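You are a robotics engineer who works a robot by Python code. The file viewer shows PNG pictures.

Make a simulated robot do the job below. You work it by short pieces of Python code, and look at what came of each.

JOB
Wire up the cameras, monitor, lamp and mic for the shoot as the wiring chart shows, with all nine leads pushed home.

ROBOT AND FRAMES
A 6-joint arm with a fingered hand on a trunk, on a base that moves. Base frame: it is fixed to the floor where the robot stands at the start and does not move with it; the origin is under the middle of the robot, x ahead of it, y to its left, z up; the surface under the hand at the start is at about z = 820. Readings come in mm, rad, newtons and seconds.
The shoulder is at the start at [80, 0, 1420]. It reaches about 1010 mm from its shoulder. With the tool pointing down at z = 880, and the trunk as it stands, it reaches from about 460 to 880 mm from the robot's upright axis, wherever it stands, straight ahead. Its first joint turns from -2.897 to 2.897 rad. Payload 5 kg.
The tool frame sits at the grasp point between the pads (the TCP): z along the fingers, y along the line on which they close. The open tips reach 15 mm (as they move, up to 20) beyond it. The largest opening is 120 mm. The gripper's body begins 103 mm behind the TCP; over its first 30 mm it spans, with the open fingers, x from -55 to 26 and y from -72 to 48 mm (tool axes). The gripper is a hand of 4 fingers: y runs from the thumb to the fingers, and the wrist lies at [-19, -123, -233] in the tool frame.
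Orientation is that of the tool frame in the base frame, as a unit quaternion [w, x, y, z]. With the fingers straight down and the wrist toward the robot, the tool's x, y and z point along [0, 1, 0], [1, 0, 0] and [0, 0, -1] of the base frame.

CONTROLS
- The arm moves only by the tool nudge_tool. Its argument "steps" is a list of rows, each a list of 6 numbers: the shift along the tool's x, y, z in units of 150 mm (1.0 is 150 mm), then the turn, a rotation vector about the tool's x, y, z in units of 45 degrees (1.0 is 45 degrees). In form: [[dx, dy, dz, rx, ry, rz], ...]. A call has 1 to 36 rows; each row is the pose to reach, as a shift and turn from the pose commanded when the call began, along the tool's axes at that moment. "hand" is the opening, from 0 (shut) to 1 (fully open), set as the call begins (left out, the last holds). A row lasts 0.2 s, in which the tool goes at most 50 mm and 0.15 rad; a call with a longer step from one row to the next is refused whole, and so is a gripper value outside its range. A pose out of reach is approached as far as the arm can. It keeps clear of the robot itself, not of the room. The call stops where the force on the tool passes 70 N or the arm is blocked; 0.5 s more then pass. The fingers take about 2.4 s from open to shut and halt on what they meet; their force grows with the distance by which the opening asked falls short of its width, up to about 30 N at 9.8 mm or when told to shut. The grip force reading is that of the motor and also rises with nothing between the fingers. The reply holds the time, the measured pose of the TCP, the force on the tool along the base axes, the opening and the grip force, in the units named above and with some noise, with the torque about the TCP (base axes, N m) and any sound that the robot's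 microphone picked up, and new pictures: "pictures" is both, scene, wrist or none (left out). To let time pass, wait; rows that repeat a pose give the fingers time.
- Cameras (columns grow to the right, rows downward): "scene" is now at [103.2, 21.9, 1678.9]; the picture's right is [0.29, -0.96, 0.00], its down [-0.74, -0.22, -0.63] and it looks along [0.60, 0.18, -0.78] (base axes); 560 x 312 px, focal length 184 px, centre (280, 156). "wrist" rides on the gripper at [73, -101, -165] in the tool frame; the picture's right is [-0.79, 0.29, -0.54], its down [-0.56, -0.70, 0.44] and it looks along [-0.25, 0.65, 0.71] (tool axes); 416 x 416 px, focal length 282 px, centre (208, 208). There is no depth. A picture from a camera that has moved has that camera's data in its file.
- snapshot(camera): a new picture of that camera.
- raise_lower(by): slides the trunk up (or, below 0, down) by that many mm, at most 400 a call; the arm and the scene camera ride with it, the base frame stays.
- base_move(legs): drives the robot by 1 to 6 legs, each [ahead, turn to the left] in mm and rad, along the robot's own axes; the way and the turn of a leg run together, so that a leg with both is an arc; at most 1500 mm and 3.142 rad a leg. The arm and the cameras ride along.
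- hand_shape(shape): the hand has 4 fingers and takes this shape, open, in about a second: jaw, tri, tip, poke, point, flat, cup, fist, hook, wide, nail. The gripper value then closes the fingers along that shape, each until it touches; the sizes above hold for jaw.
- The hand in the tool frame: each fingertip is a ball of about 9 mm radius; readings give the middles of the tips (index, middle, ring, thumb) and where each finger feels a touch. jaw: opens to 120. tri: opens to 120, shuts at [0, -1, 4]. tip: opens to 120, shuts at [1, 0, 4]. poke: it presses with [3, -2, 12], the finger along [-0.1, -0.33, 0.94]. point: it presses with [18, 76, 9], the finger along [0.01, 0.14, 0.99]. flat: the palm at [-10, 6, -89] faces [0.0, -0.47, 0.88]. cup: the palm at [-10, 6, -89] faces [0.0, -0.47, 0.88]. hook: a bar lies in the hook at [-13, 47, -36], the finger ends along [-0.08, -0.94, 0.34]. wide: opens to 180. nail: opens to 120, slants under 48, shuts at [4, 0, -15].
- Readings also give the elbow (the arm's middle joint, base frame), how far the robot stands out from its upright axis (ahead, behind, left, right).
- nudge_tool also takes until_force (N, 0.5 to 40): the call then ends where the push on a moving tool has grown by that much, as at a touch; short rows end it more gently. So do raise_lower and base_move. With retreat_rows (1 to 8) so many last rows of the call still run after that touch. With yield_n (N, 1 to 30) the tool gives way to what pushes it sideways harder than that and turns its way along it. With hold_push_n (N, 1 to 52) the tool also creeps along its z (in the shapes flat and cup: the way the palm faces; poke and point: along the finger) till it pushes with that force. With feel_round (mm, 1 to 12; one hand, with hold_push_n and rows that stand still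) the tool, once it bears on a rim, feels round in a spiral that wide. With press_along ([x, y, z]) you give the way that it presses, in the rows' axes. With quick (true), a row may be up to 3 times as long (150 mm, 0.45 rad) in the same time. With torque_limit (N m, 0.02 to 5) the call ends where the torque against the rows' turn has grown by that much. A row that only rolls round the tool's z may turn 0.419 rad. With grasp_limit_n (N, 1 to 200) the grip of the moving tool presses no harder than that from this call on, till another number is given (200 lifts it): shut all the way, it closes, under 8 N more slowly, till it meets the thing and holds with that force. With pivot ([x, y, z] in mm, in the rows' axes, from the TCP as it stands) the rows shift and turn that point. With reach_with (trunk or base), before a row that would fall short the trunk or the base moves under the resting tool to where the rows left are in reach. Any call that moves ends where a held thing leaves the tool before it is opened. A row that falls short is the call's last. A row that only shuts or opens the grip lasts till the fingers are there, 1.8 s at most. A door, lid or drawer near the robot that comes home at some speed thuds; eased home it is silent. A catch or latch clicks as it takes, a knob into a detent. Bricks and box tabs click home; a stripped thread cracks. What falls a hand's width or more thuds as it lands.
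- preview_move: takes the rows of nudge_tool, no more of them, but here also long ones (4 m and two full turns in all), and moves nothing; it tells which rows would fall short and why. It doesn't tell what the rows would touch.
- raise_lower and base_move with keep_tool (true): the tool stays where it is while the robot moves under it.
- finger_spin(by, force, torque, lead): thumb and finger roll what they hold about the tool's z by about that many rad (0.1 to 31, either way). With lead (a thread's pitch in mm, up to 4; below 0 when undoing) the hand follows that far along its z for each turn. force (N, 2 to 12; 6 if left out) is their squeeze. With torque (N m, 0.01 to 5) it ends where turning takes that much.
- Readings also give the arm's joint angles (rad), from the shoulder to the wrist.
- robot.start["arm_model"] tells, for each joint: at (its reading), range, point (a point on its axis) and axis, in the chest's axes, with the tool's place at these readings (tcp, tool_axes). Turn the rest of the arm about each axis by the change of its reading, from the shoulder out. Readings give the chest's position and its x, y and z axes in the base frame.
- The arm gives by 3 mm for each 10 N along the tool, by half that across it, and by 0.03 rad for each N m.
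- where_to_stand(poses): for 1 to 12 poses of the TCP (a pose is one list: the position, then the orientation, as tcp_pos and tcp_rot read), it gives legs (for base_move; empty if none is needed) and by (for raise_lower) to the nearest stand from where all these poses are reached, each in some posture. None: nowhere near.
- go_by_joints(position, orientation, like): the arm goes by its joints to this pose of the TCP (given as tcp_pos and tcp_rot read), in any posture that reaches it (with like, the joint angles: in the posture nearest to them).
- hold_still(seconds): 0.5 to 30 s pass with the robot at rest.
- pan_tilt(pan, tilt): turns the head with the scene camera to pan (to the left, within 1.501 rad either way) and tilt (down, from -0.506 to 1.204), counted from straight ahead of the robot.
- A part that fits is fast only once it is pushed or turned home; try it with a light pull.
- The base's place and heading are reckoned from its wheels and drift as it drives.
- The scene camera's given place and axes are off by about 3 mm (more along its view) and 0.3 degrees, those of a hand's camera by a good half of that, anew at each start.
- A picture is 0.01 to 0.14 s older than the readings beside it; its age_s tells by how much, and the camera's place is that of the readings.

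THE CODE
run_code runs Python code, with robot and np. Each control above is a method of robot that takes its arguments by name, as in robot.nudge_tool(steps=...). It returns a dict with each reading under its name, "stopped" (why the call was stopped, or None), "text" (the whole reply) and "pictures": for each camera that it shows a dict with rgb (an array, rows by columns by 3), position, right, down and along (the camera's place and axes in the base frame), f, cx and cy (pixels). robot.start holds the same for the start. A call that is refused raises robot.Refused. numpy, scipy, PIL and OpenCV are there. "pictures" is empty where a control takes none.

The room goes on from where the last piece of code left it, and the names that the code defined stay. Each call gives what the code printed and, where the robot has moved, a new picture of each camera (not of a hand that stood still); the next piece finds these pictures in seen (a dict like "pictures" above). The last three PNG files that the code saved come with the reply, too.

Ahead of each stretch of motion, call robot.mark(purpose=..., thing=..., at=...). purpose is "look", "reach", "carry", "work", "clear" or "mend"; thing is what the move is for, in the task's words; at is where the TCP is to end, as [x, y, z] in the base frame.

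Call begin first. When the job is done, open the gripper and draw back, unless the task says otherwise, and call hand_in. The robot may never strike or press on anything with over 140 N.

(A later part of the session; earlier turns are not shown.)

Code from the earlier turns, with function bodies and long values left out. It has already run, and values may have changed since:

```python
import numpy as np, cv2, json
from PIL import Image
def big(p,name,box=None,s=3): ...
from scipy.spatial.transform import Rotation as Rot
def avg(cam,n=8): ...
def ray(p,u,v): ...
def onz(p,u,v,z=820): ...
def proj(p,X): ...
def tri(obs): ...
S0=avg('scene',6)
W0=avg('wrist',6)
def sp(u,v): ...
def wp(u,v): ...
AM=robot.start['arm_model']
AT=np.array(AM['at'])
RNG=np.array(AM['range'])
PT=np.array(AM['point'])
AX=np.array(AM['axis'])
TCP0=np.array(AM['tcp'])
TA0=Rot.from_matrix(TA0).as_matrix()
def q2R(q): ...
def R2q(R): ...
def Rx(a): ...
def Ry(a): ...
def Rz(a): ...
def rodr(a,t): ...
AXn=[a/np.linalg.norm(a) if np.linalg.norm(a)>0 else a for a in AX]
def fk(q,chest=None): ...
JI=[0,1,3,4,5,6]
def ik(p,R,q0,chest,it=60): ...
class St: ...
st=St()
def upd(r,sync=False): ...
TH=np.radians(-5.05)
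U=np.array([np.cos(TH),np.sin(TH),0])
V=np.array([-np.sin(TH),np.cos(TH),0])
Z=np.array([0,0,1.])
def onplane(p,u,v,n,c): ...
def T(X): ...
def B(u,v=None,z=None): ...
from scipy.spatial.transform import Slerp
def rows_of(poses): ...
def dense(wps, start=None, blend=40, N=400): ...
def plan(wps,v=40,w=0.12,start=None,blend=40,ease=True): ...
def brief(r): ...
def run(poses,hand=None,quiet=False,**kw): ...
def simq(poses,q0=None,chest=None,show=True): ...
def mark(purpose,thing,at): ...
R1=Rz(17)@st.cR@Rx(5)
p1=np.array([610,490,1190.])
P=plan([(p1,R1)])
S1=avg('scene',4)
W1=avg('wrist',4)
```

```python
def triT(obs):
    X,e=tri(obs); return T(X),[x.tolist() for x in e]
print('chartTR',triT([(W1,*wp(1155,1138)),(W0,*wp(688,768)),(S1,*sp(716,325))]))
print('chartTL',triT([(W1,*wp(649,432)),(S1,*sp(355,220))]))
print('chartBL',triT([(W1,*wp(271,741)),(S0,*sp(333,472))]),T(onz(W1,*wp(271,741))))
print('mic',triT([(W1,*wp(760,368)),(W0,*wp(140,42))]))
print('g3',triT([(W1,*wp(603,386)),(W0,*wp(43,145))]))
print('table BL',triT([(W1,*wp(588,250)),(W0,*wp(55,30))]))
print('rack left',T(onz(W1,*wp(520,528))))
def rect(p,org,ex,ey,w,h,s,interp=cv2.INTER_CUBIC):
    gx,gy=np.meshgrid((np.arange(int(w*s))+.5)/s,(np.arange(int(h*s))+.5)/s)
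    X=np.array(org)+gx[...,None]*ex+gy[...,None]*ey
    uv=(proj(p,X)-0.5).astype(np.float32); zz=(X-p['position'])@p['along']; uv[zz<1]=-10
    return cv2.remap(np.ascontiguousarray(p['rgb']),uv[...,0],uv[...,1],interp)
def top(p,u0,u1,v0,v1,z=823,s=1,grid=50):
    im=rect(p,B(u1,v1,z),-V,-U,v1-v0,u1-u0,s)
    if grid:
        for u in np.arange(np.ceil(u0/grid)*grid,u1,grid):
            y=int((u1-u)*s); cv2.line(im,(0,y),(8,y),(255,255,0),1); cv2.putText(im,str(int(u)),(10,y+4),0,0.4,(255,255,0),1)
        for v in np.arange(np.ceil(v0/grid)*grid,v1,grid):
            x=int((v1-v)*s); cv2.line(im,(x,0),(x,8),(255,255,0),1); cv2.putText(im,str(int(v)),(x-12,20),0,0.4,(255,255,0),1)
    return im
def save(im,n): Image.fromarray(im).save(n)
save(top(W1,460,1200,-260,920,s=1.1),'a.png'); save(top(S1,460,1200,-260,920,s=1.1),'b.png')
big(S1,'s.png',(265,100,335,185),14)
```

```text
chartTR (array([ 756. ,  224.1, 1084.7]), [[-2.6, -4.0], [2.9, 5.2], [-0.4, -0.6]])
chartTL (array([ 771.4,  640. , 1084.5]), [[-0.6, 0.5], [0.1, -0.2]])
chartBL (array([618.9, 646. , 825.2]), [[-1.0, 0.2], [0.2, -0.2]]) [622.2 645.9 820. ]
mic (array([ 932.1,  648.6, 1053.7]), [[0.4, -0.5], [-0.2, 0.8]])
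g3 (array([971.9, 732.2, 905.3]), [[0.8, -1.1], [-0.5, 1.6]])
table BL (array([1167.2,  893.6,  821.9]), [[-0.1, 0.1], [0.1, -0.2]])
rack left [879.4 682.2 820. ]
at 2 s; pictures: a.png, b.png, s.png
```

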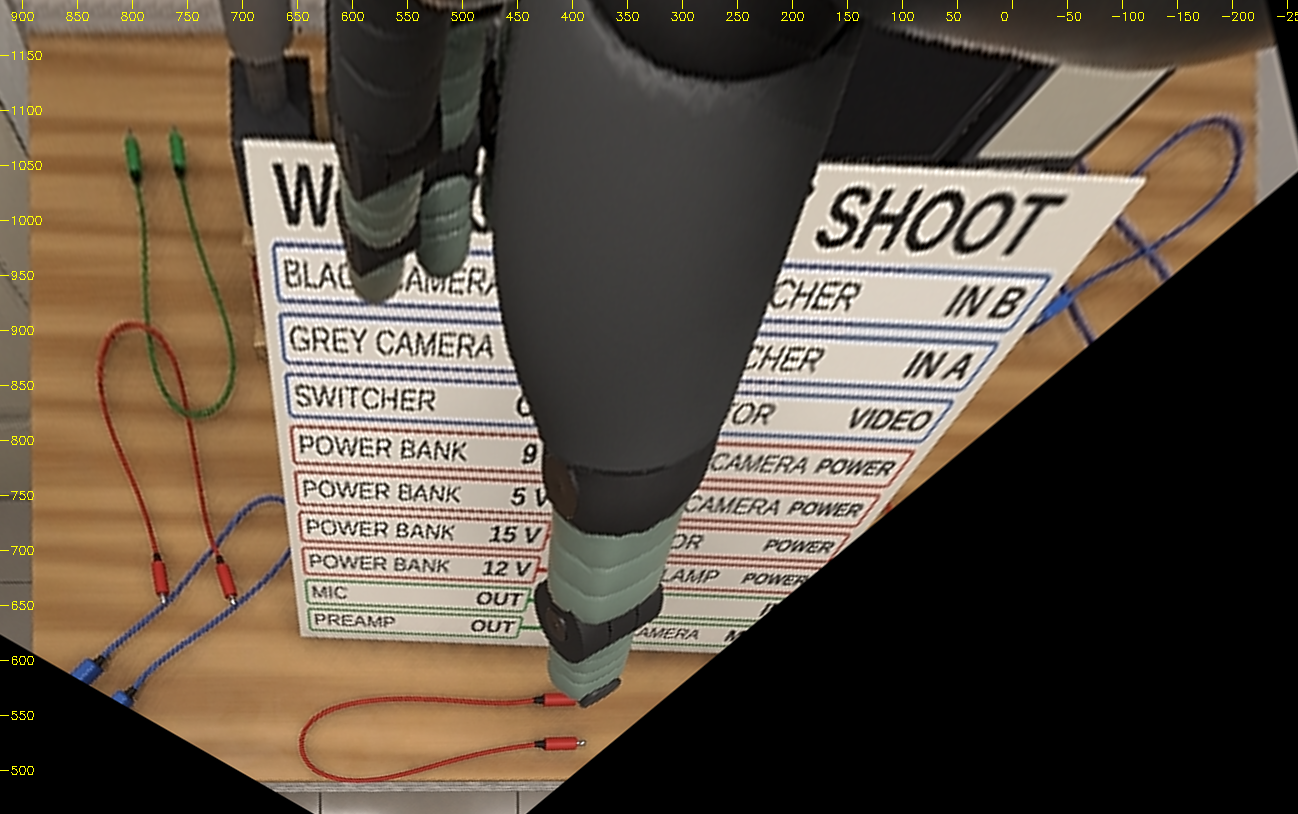

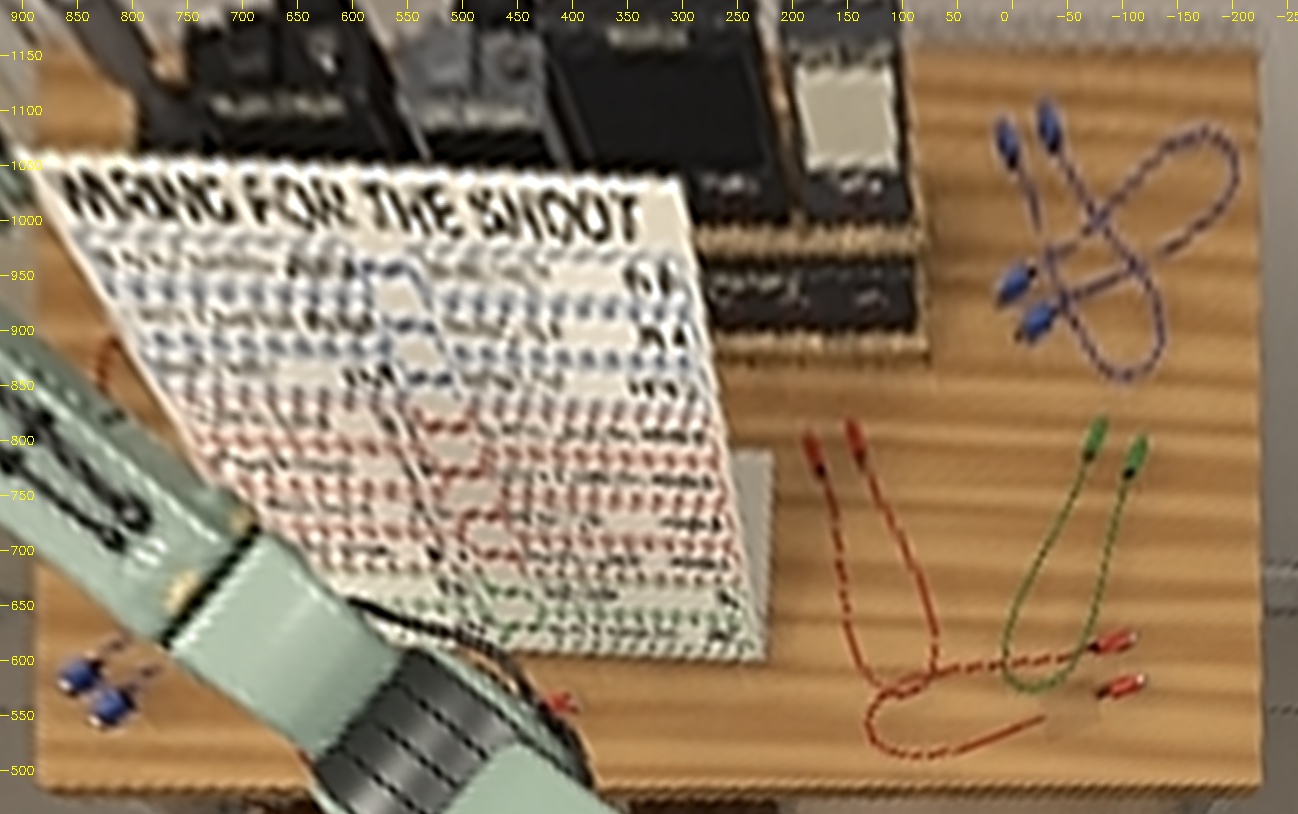

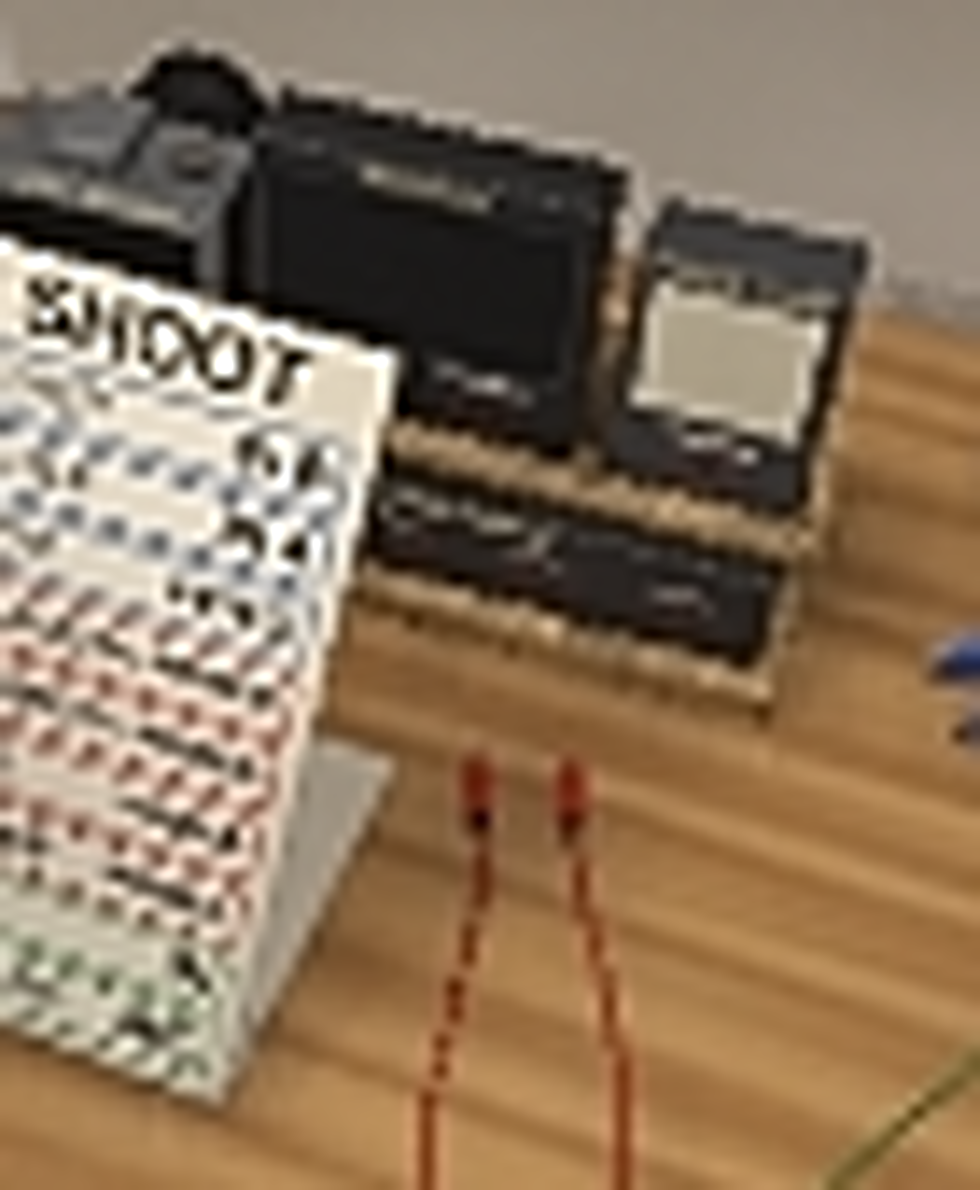

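```python
mark('look','a place to stand the wiring chart',st.p)
r=robot.pan_tilt(pan=-0.9,tilt=0.7); upd(r)
S2=avg('scene',3); big(S2,'s.png',None,2.5)
```

```text
at 4 s; pictures: scene, wrist, s.png
```

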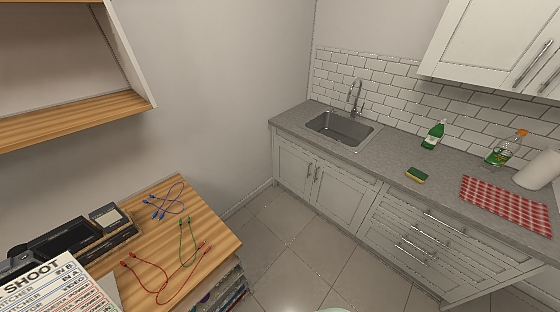

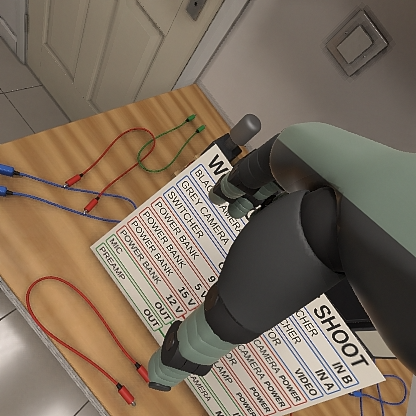

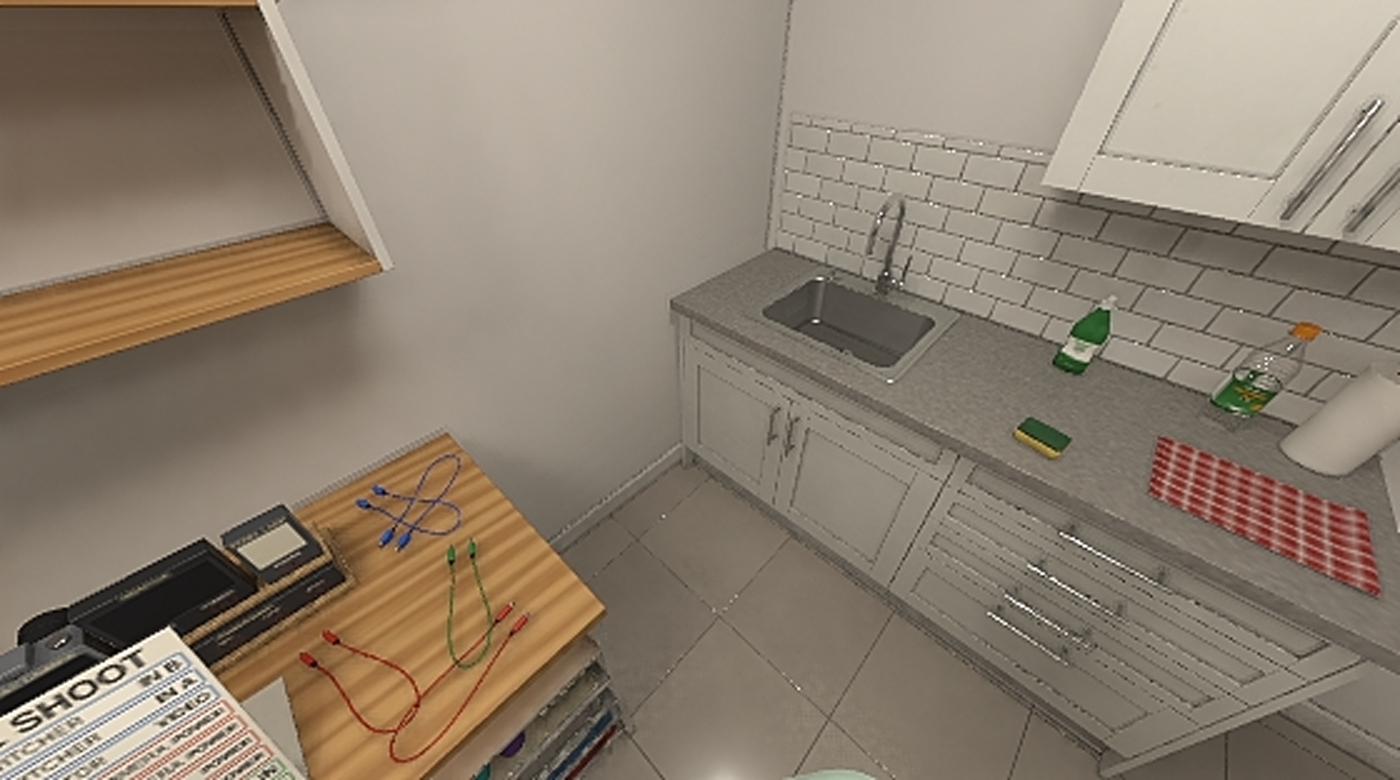

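```python
def s2(u,v): return (u/2.5,v/2.5)
for n,uv in dict(toe1=(700,470),toe2=(1105,765),wallfloor=(600,508)).items(): print(n,T(onz(S2,*s2(*uv),0)))
print('counter corner front',T(onplane(S2,*s2(672,300),U,1175)),' back',T(onplane(S2,*s2(778,248),U,1175)))
for z in (880,910):
  print(z)
  for n,uv in dict(c0=(672,300),c1=(1400,660),sinkFR=(893,381),sinkBR=(957,316),spL=(1015,435),spR=(1060,458),spB=(1072,445),bottle=(1072,368),towFL=(1148,495),towBL=(1160,438),towFR=(1380,594),back=(1050,338)).items(): print(' ',n,T(onz(S2,*s2(*uv),z)))
print('upper cab',T(onplane(S2,*s2(1043,184),V,-1330)))
print('shelf',T(onplane(S2,*s2(330,222),U,1175)),T(onplane(S2,*s2(222,10),U,1175)))
save(top(S2,-700,1250,-1750,700,z=900,s=0.55,grid=100),'a.png')
save(top(S2,460,1200,-260,400,z=823,s=1.6),'b.png')
```

```text
toe1 [ 1069.  -1097.7     0. ]
toe2 [ -545.1 -1102.7     0. ]
wallfloor [1240.4 -640.4    0. ]
counter corner front [ 1175.  -1063.1   878. ]  back [ 1175.  -1707.6   874.6]
880
  c0 [ 1172.4 -1060.7   880. ]
  c1 [ -537.3 -1048.5   880. ]
  sinkFR [  386.1 -1166.6   880. ]
  sinkBR [  387.4 -1650.4   880. ]
  spL [   71.4 -1172.3   880. ]
  spR [  -28.1 -1163.1   880. ]
  spB [  -38.7 -1230.1   880. ]
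  bottle [   33.6 -1582.8   880. ]
  towFL [ -193.2 -1173.3   880. ]
  towBL [ -189.9 -1405.    880. ]
  towFR [ -528.6 -1190.1   880. ]
  back [  121.8 -1716.1   880. ]
910
  c0 [ 1132.4 -1023.8   910. ]
  c1 [ -514.2 -1012.1   910. ]
  sinkFR [  375.2 -1125.8   910. ]
  sinkBR [  376.4 -1591.8   910. ]
  spL [   72.  -1131.3   910. ]
  spR [  -23.8 -1122.4   910. ]
  spB [  -34. -1187.   910.]
  bottle [   35.7 -1526.7   910. ]
  towFL [ -182.8 -1132.2   910. ]
  towBL [ -179.6 -1355.4   910. ]
  towFR [ -505.8 -1148.4   910. ]
  back [  120.5 -1655.1   910. ]
upper cab [  269. -1330.  1396.]
shelf [1175.  -209.  1383.7] [1175.  -210.7 1687.2]
at 4 s; pictures: a.png, b.png
```

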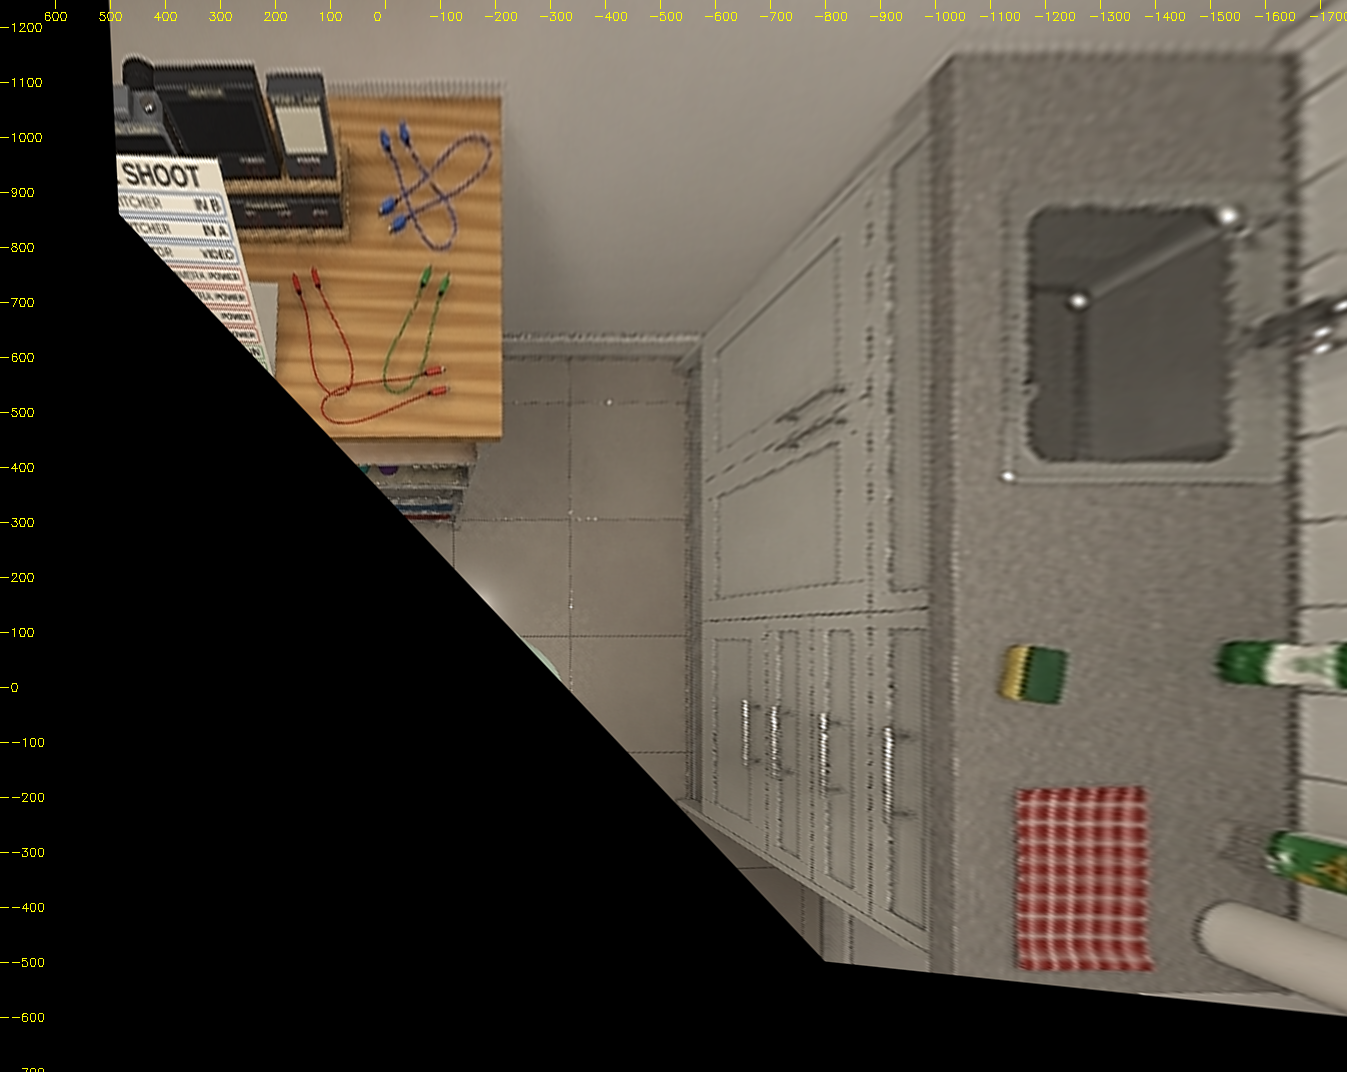

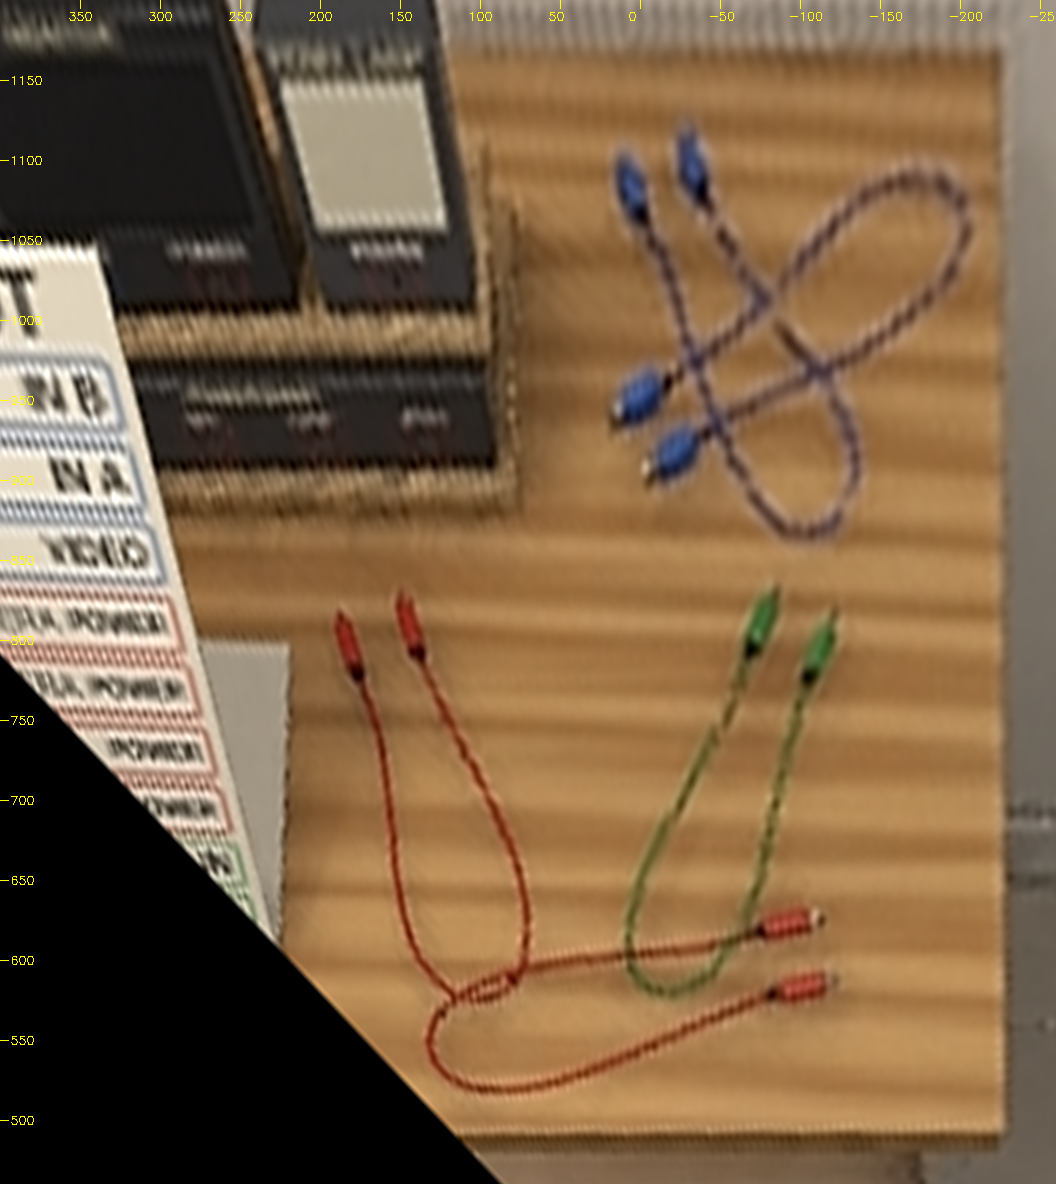

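```python
print('chartTR',triT([(W1,*wp(1155,1138)),(S1,*sp(716,325)),(S2,*s2(170,627))]))
print('plate corner',T(onz(S2,*s2(284,677),822)))
D=Rz(-2.1)@U; Lf=np.cross(Z,D)
def frame(y,z): return np.array([np.cross(y,z),y,z]).T
c30,s30=np.cos(np.radians(30)),0.5
Rc=frame(c30*D-s30*Z,-s30*D-c30*Z)
topc=B(764,432,1084.6); pg=topc+35*Rc[:,2]
print(pg)
for dx in (80,110,140):
    ch=(st.chest[0]+[dx,0,0],st.chest[1])
    for p in (pg-60*Rc[:,2],pg):
        q,e,a=ik(p,Rc,st.q,ch); print(dx,np.round(q,2).tolist(),round(e,1),round(a,1))
w=robot.where_to_stand(poses=[list(pg)+R2q(Rc),list(pg-60*Rc[:,2])+R2q(Rc)]); print(w['text'] if w else w)
def RA(yaw,th,roll=0):
    # plug axis f (yaw from U, deg), tool tilted th deg back over the cord
    f=Rz(yaw)@U; l=np.cross(Z,f); t=np.radians(th)
    R=frame(-l,np.sin(t)*f-np.cos(t)*Z)
    return Rot.from_rotvec(f*np.radians(roll)).as_matrix()@R
for pt in (B(1090,0,830),B(1060,780,830),B(1140,300,900)):
    w=robot.where_to_stand(poses=[list(pt)+R2q(RA(0,40))]); print(w['text'] if w else w)
```

```text
chartTR (array([ 753.2,  219.8, 1086. ]), [[-0.3, 0.1], [0.3, -0.2], [-0.3, 0.4]])
plate corner [794.9 217.3 822. ]
[ 781.7  365.3 1054.3]
80 [-0.48, 1.29, 0.0, 0.47, -0.07, -1.66, 0.59] 0.0 0.0
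80 [-0.5, 1.1, 0.0, 0.73, -0.07, -1.73, 0.61] 0.0 0.0
110 [-0.5, 1.14, 0.0, 0.8, -0.07, -1.84, 0.6] 0.0 0.0
110 [-0.52, 0.99, 0.0, 0.95, -0.08, -1.85, 0.62] 0.0 0.0
140 [-0.52, 1.04, 0.0, 1.01, -0.08, -1.95, 0.61] 0.0 0.0
140 [-0.54, 0.91, 0.0, 1.12, -0.08, -1.94, 0.64] 0.0 0.0
legs: [[0.0, 1.107], [335.4, 0.0], [0.0, -1.107]]
by: 100.0
legs: [[150.0, 0.0]]
by: -400.0
legs: [[0.0, 1.272], [1020.1, 0.0], [0.0, -1.272]]
by: -400.0
legs: [[0.0, 1.03], [437.3, 0.0], [0.0, -1.03]]
by: -300.0
at 4 s; pictures: scene, wrist
```

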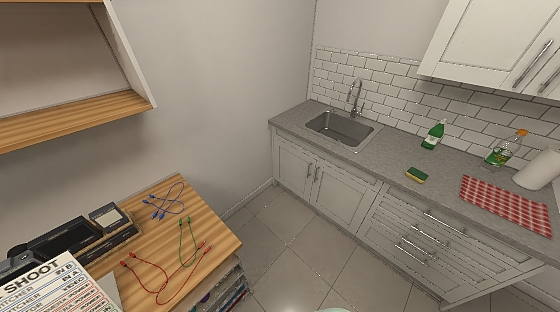

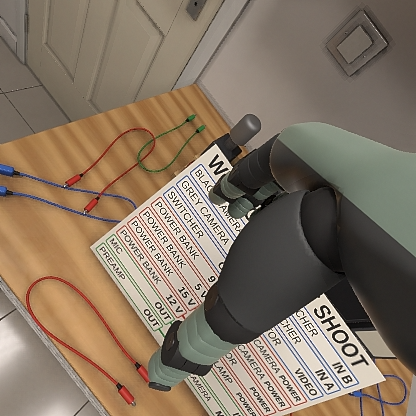

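```python
topc=B(762.3,430,1085); D=Rz(-2.3)@U; Rc=frame(c30*D-s30*Z,-s30*D-c30*Z); pg=topc+35*Rc[:,2]
mark('reach','wiring chart',pg)
robot.pan_tilt(pan=0.35,tilt=0.9)
r=robot.base_move(legs=[[110,0]]); upd(r,True); print(r['text'])
P=plan([(pg-85*Rc[:,2],Rc)]); simq(P)
r=run(P,hand=0.5)
print(r['fingertips'])
S3=avg('scene',3); W3=avg('wrist',3)
def dots(p,Xs,s=3,col=(0,255,255),im=None):
    if im is None: im=cv2.resize(p['rgb'],None,fx=s,fy=s,interpolation=cv2.INTER_CUBIC)
    for X in Xs:
        uv=proj(p,X)*s; cv2.circle(im,(int(uv[0]),int(uv[1])),3,col,-1)
    return im
Lf=np.cross(Z,D)
save(dots(W3,[topc+k*Lf for k in range(-210,211,30)]),'w.png'); big(S3,'s.png',(150,60,430,280),4.5)
```

```text
clock: 7.4
tcp_pos: [719.1, 492.4, 1189.6]
tcp_rot: [-0.028, 0.594, 0.803, -0.034]
contact_force: [-0.3, 0.1, 0.1]
ft_torque: [-0.01, 0.04, -0.01]
width: 120.0
finger_force: 0.1
shape: jaw
fingertips: [[8.4, 67.7, 3.6], [-13.4, 69.3, 5.2], [-36.1, 68.2, -0.2], [0.0, -69.3, 3.2]]
joint angles: [-0.791, 0.96, 0.0, 1.403, -0.262, -1.85, 0.356]
elbow: [437.9, 254.8, 1217.4]
trunk travel left (down, up): [-699.0, 141.0]
robot x, y, heading: [107.8, -3.5, 0.0]
stands out: [709.0, 296.0, 549.0, 338.0]
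chest position: [111.3, -0.1, 1420.4]
chest axes: [[1.0, 0.0013, -0.0013], [-0.0013, 1.0, -0.0002], [0.0013, 0.0002, 1.0]]
head pan, tilt: [0.349, 0.899]
n 7 worst 0.0 qend [-0.49, 1.19, 0.0, 0.76, -0.07, -1.85, 0.59] maxstep 0.16
clock: 9.2 | tcp_pos: [821.4, 356.7, 1127.8] | contact_force: [-0.2, 0.2, -0.5] | ft_torque: [-0.01, -0.02, -0.02] | width: 60.7 | finger_force: 0.0 | joint angles: [-0.483, 1.183, 0.0, 0.768, -0.072, -1.85, 0.586] | joints allow a turn about the tool's z of: [0.349, -1.222]
[[7.8, 39.3, 4.3], [-14.2, 39.4, 4.7], [-35.1, 40.5, 0.4], [0.1, -40.2, 3.8]]
at 9 s; pictures: scene, wrist, w.png, s.png
```

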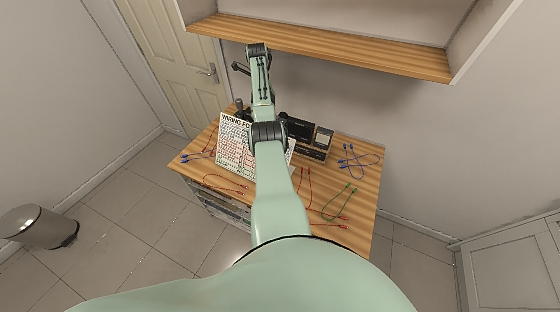

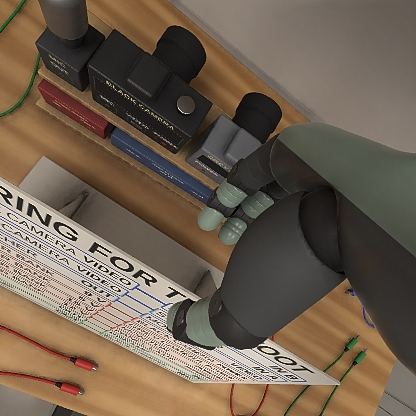

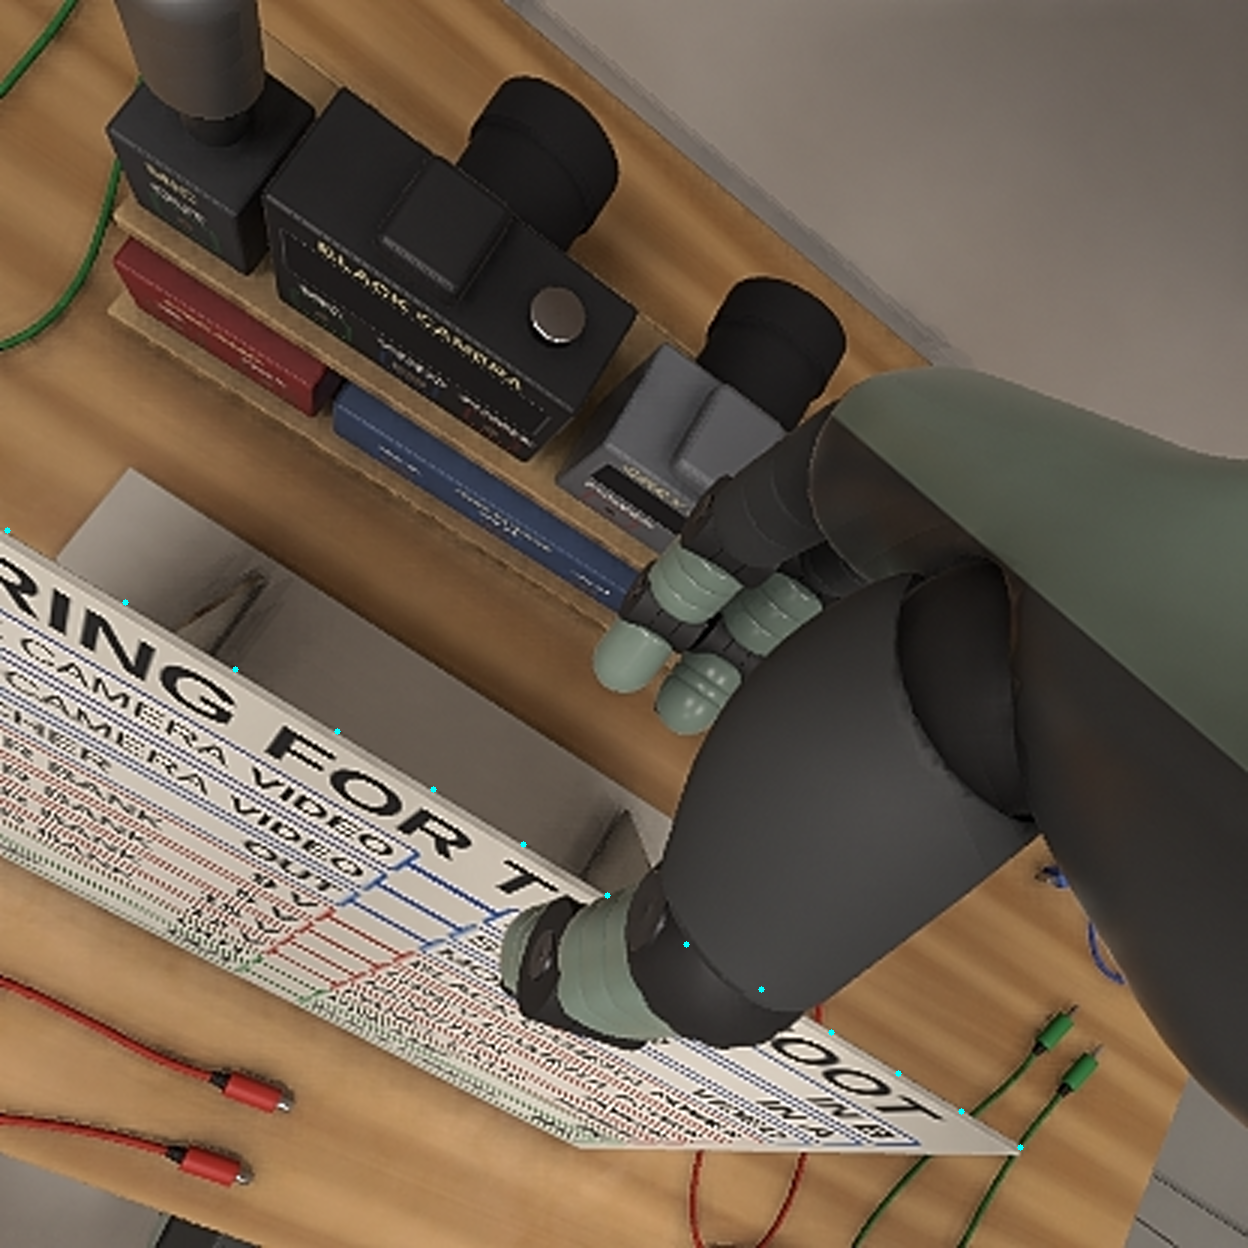

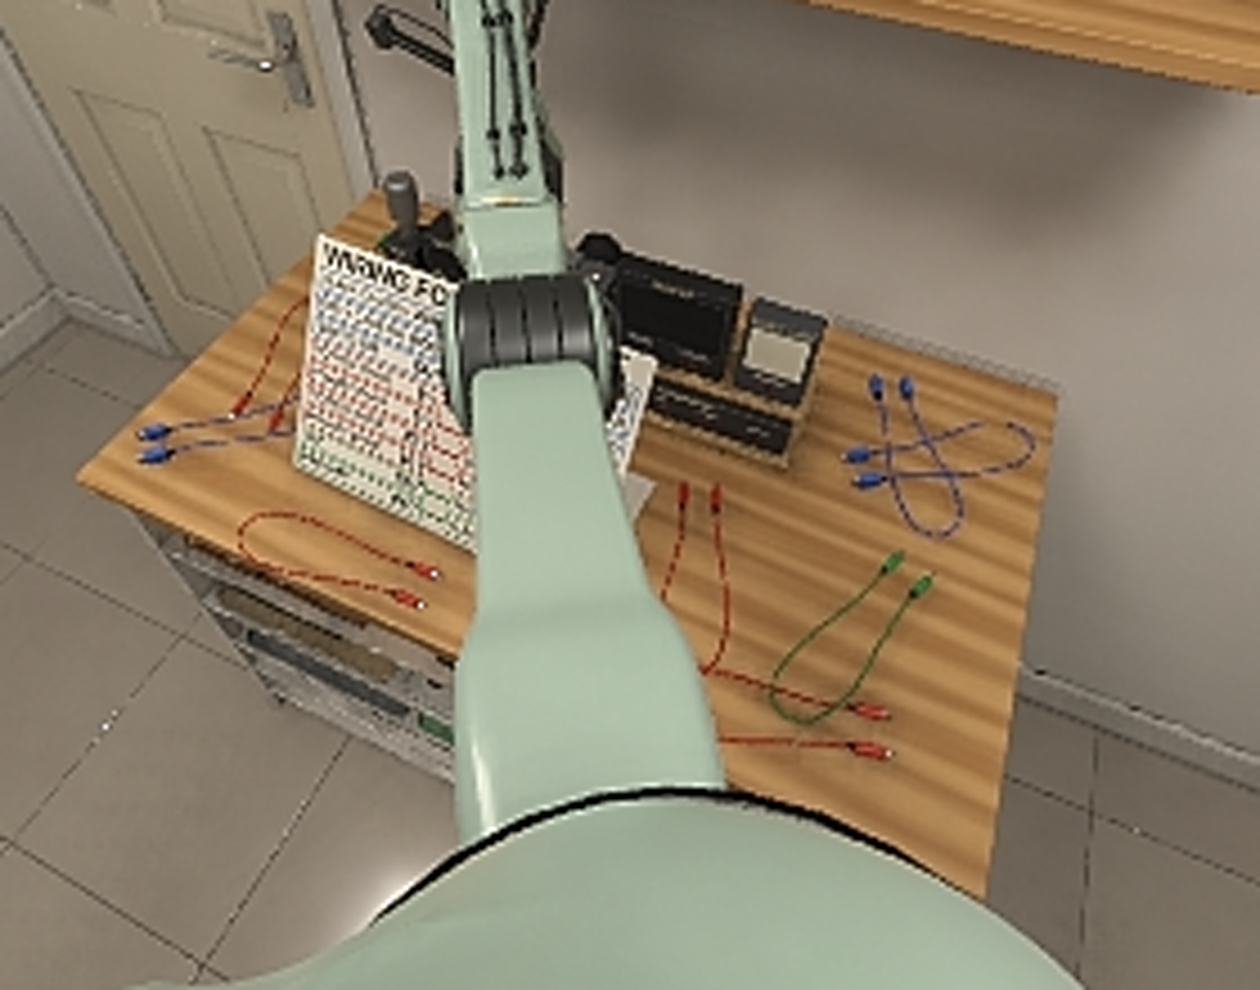

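```python
P=plan([(pg-38*Rc[:,2],Rc)],v=25)
r=run(P,hand=0.3)
r=run(plan([(pg,Rc)],v=12),until_force=4)
if not r['stopped']:
    r=run([(st.cp,st.cR)]*3,hand=0.0)
    print(r['text'])
```

```text
clock: 10.4 | tcp_pos: [798.2, 359.3, 1087.6] | contact_force: [-0.3, 0.0, -1.3] | ft_torque: [0.03, 0.0, 0.0] | width: 34.0 | finger_force: 0.1 | joint angles: [-0.503, 1.059, 0.0, 0.913, -0.077, -1.871, 0.602] | joints allow a turn about the tool's z of: [0.524, -1.396]
clock: 12.3 | tcp_pos: [780.4, 363.6, 1055.7] | contact_force: [-0.1, -0.1, -0.1] | ft_torque: [-0.02, -0.05, 0.02] | width: 34.7 | finger_force: 0.1 | joint angles: [-0.52, 0.977, 0.0, 0.984, -0.079, -1.864, 0.62] | joints allow a turn about the tool's z of: [0.524, -1.396]
clock: 14.3 | tcp_pos: [780.2, 363.6, 1056.2] | contact_force: [-1.3, -0.2, 1.3] | mean force: [-0.13, 0.27, 0.16] | ft_torque: [0.09, -0.03, 0.19] | width: 0.3 | finger_force: 30.2 | touch: [[7.9, 0.6, 4.6], [-14.3, 1.0, 4.0], [-37.0, 0.5, 1.1], [-0.5, -1.8, 3.5]] | joint angles: [-0.52, 0.977, 0.0, 0.986, -0.077, -1.864, 0.614] | joints allow a turn about the tool's z of: [0.524, -1.396]
clock: 14.3
tcp_pos: [780.2, 363.6, 1056.2]
tcp_rot: [-0.193, 0.723, 0.641, -0.171]
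contact_force: [-1.3, -0.2, 1.3]
mean force: [-0.13, 0.27, 0.16]
ft_torque: [0.09, -0.03, 0.19]
width: 0.3
finger_force: 30.2
shape: jaw
fingertips: [[8.3, 7.7, 4.2], [-13.7, 8.3, 4.3], [-35.8, 6.7, 1.6], [0.2, -8.1, 3.2]]
touch: [[7.9, 0.6, 4.6], [-14.3, 1.0, 4.0], [-37.0, 0.5, 1.1], [-0.5, -1.8, 3.5]]
joint angles: [-0.52, 0.977, 0.0, 0.986, -0.077, -1.864, 0.614]
elbow: [499.3, 178.7, 1221.8]
joints allow a turn about the tool's z of: [0.524, -1.396]
trunk travel left (down, up): [-699.0, 141.0]
robot x, y, heading: [107.6, -3.5, 0.0]
stands out: [765.0, 296.0, 455.0, 338.0]
chest position: [109.8, 1.0, 1419.8]
chest axes: [[1.0, 0.0014, 0.0001], [-0.0014, 1.0, 0.0], [-0.0001, 0.0, 1.0]]
head pan, tilt: [0.349, 0.899]
at 14 s; pictures: scene, wrist
```

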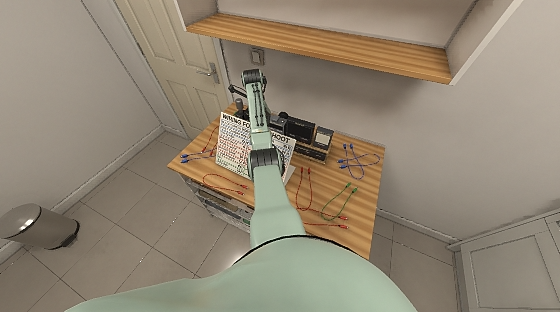

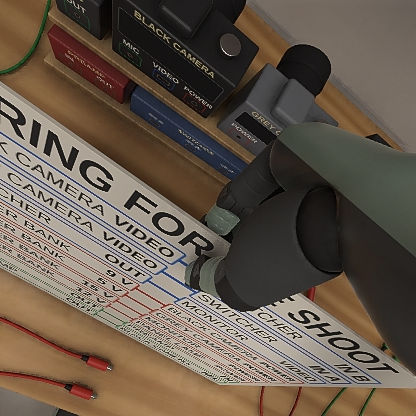

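```python
W4=avg('wrist',3)
mark('carry','wiring chart',pg+[0,0,140])
r=run(plan([(st.cp+np.array([0,0,12.]),st.cR)],v=3,ease=False),until_force=9)
print(r['text'])
W5=avg('wrist',3)
save(np.hstack([dots(W4,[topc+k*Lf for k in range(-210,211,30)],2),dots(W5,[topc+k*Lf for k in range(-210,211,30)],2)]),'w.png')
```

```text
clock: 15.6 | tcp_pos: [779.2, 362.8, 1066.9] | contact_force: [-0.1, -0.2, -1.5] | ft_torque: [0.12, -0.04, 0.06] | width: 0.3 | finger_force: 29.5 | touch: [[4.7, 2.4, 4.0], [-13.9, 1.1, 3.7], [-35.7, -2.3, 0.5], [-0.3, -2.0, 2.8]] | joint angles: [-0.518, 0.984, 0.0, 1.005, -0.079, -1.888, 0.616] | joints allow a turn about the tool's z of: [0.524, -1.396]
clock: 15.6
tcp_pos: [779.2, 362.8, 1066.9]
tcp_rot: [-0.193, 0.725, 0.639, -0.169]
contact_force: [-0.1, -0.2, -1.5]
ft_torque: [0.12, -0.04, 0.06]
width: 0.3
finger_force: 29.5
shape: jaw
fingertips: [[3.9, 7.7, 4.3], [-13.8, 6.9, 4.1], [-34.9, 4.8, 0.6], [0.2, -8.1, 3.2]]
touch: [[4.7, 2.4, 4.0], [-13.9, 1.1, 3.7], [-35.7, -2.3, 0.5], [-0.3, -2.0, 2.8]]
joint angles: [-0.518, 0.984, 0.0, 1.005, -0.079, -1.888, 0.616]
elbow: [507.4, 176.9, 1228.7]
joints allow a turn about the tool's z of: [0.524, -1.396]
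trunk travel left (down, up): [-699.0, 141.0]
robot x, y, heading: [107.6, -3.5, 0.0]
stands out: [765.0, 296.0, 454.0, 338.0]
chest position: [110.2, 1.3, 1419.8]
chest axes: [[1.0, 0.0013, -0.0003], [-0.0013, 1.0, -0.0002], [0.0003, 0.0002, 1.0]]
head pan, tilt: [0.349, 0.899]
at 16 s; pictures: scene, wrist, w.png
```

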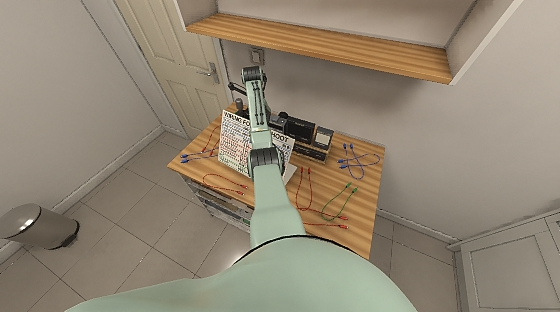

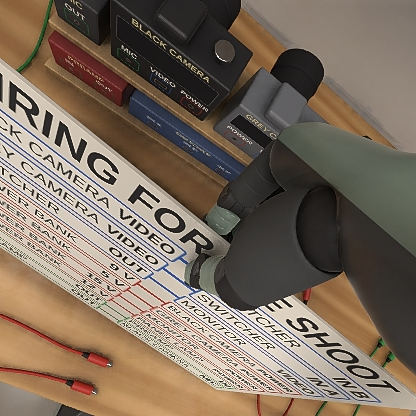

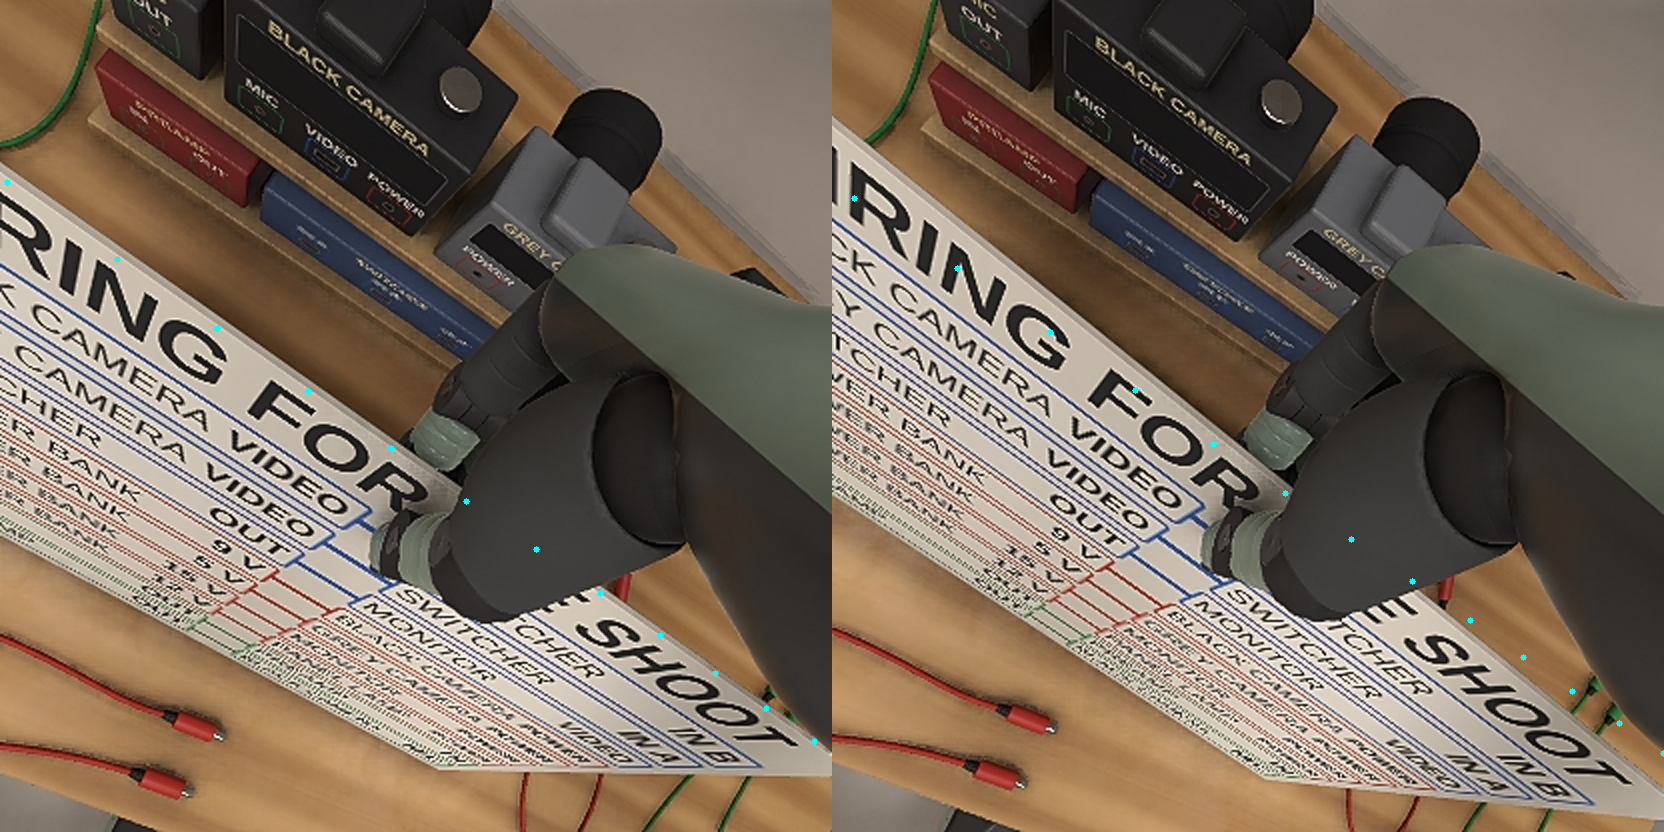

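```python
P=plan([(st.cp+np.array([0,0,45.])-25*D,st.cR)],v=10); simq(P)
r=run(P,until_force=9)
r=robot.raise_lower(by=60); upd(r,True); print(r['text'])
W6=avg('wrist',3); S6=avg('scene',3)
big(W6,'w.png',None,2.5); big(S6,'s.png',(150,60,430,280),4.5)
```

```text
n 7 worst 7.7 qend [-0.54, 0.98, 0.0, 1.15, -0.08, -2.01, 0.63] maxstep 0.03
clock: 17.8 | tcp_pos: [759.2, 367.5, 1103.0] | contact_force: [0.0, -0.3, -1.8] | ft_torque: [0.01, -0.12, 0.01] | width: 0.3 | finger_force: 29.8 | touch: [[5.7, 3.1, 4.1], [-13.4, 0.3, 3.9], [-34.2, -4.5, -0.1], [-0.1, -1.3, 2.9]] | joint angles: [-0.539, 0.986, 0.0, 1.121, -0.086, -2.009, 0.627] | out of reach, approached as far as the arm can: row 6 (row 6: joint 5 at its end (1 is at the shoulder); short by 6.0 mm and 0.0 rad) | joints allow a turn about the tool's z of: [0.0, -1.571]
clock: 19.2
tcp_pos: [760.2, 366.9, 1162.9]
tcp_rot: [-0.193, 0.724, 0.639, -0.173]
contact_force: [0.4, 0.0, -2.9]
ft_torque: [-0.05, -0.05, 0.01]
width: 0.3
finger_force: 30.1
shape: jaw
fingertips: [[8.7, 11.3, 5.4], [-14.9, 5.7, 3.5], [-35.6, 1.3, -0.8], [-0.9, -7.8, 3.3]]
touch: [[10.3, 4.9, 5.9], [-13.2, 0.7, 3.9], [-33.6, -5.3, 0.1], [-2.4, -1.3, 2.5]]
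joint angles: [-0.539, 0.984, 0.0, 1.119, -0.086, -2.009, 0.625]
elbow: [500.0, 185.5, 1289.9]
trunk travel left (down, up): [-759.0, 81.0]
robot x, y, heading: [107.6, -3.5, 0.0]
stands out: [746.0, 296.0, 459.0, 338.0]
chest position: [110.9, 0.9, 1480.5]
chest axes: [[1.0, 0.0013, -0.0003], [-0.0013, 1.0, -0.0002], [0.0003, 0.0002, 1.0]]
head pan, tilt: [0.349, 0.899]
at 19 s; pictures: scene, wrist, w.png, s.png
```

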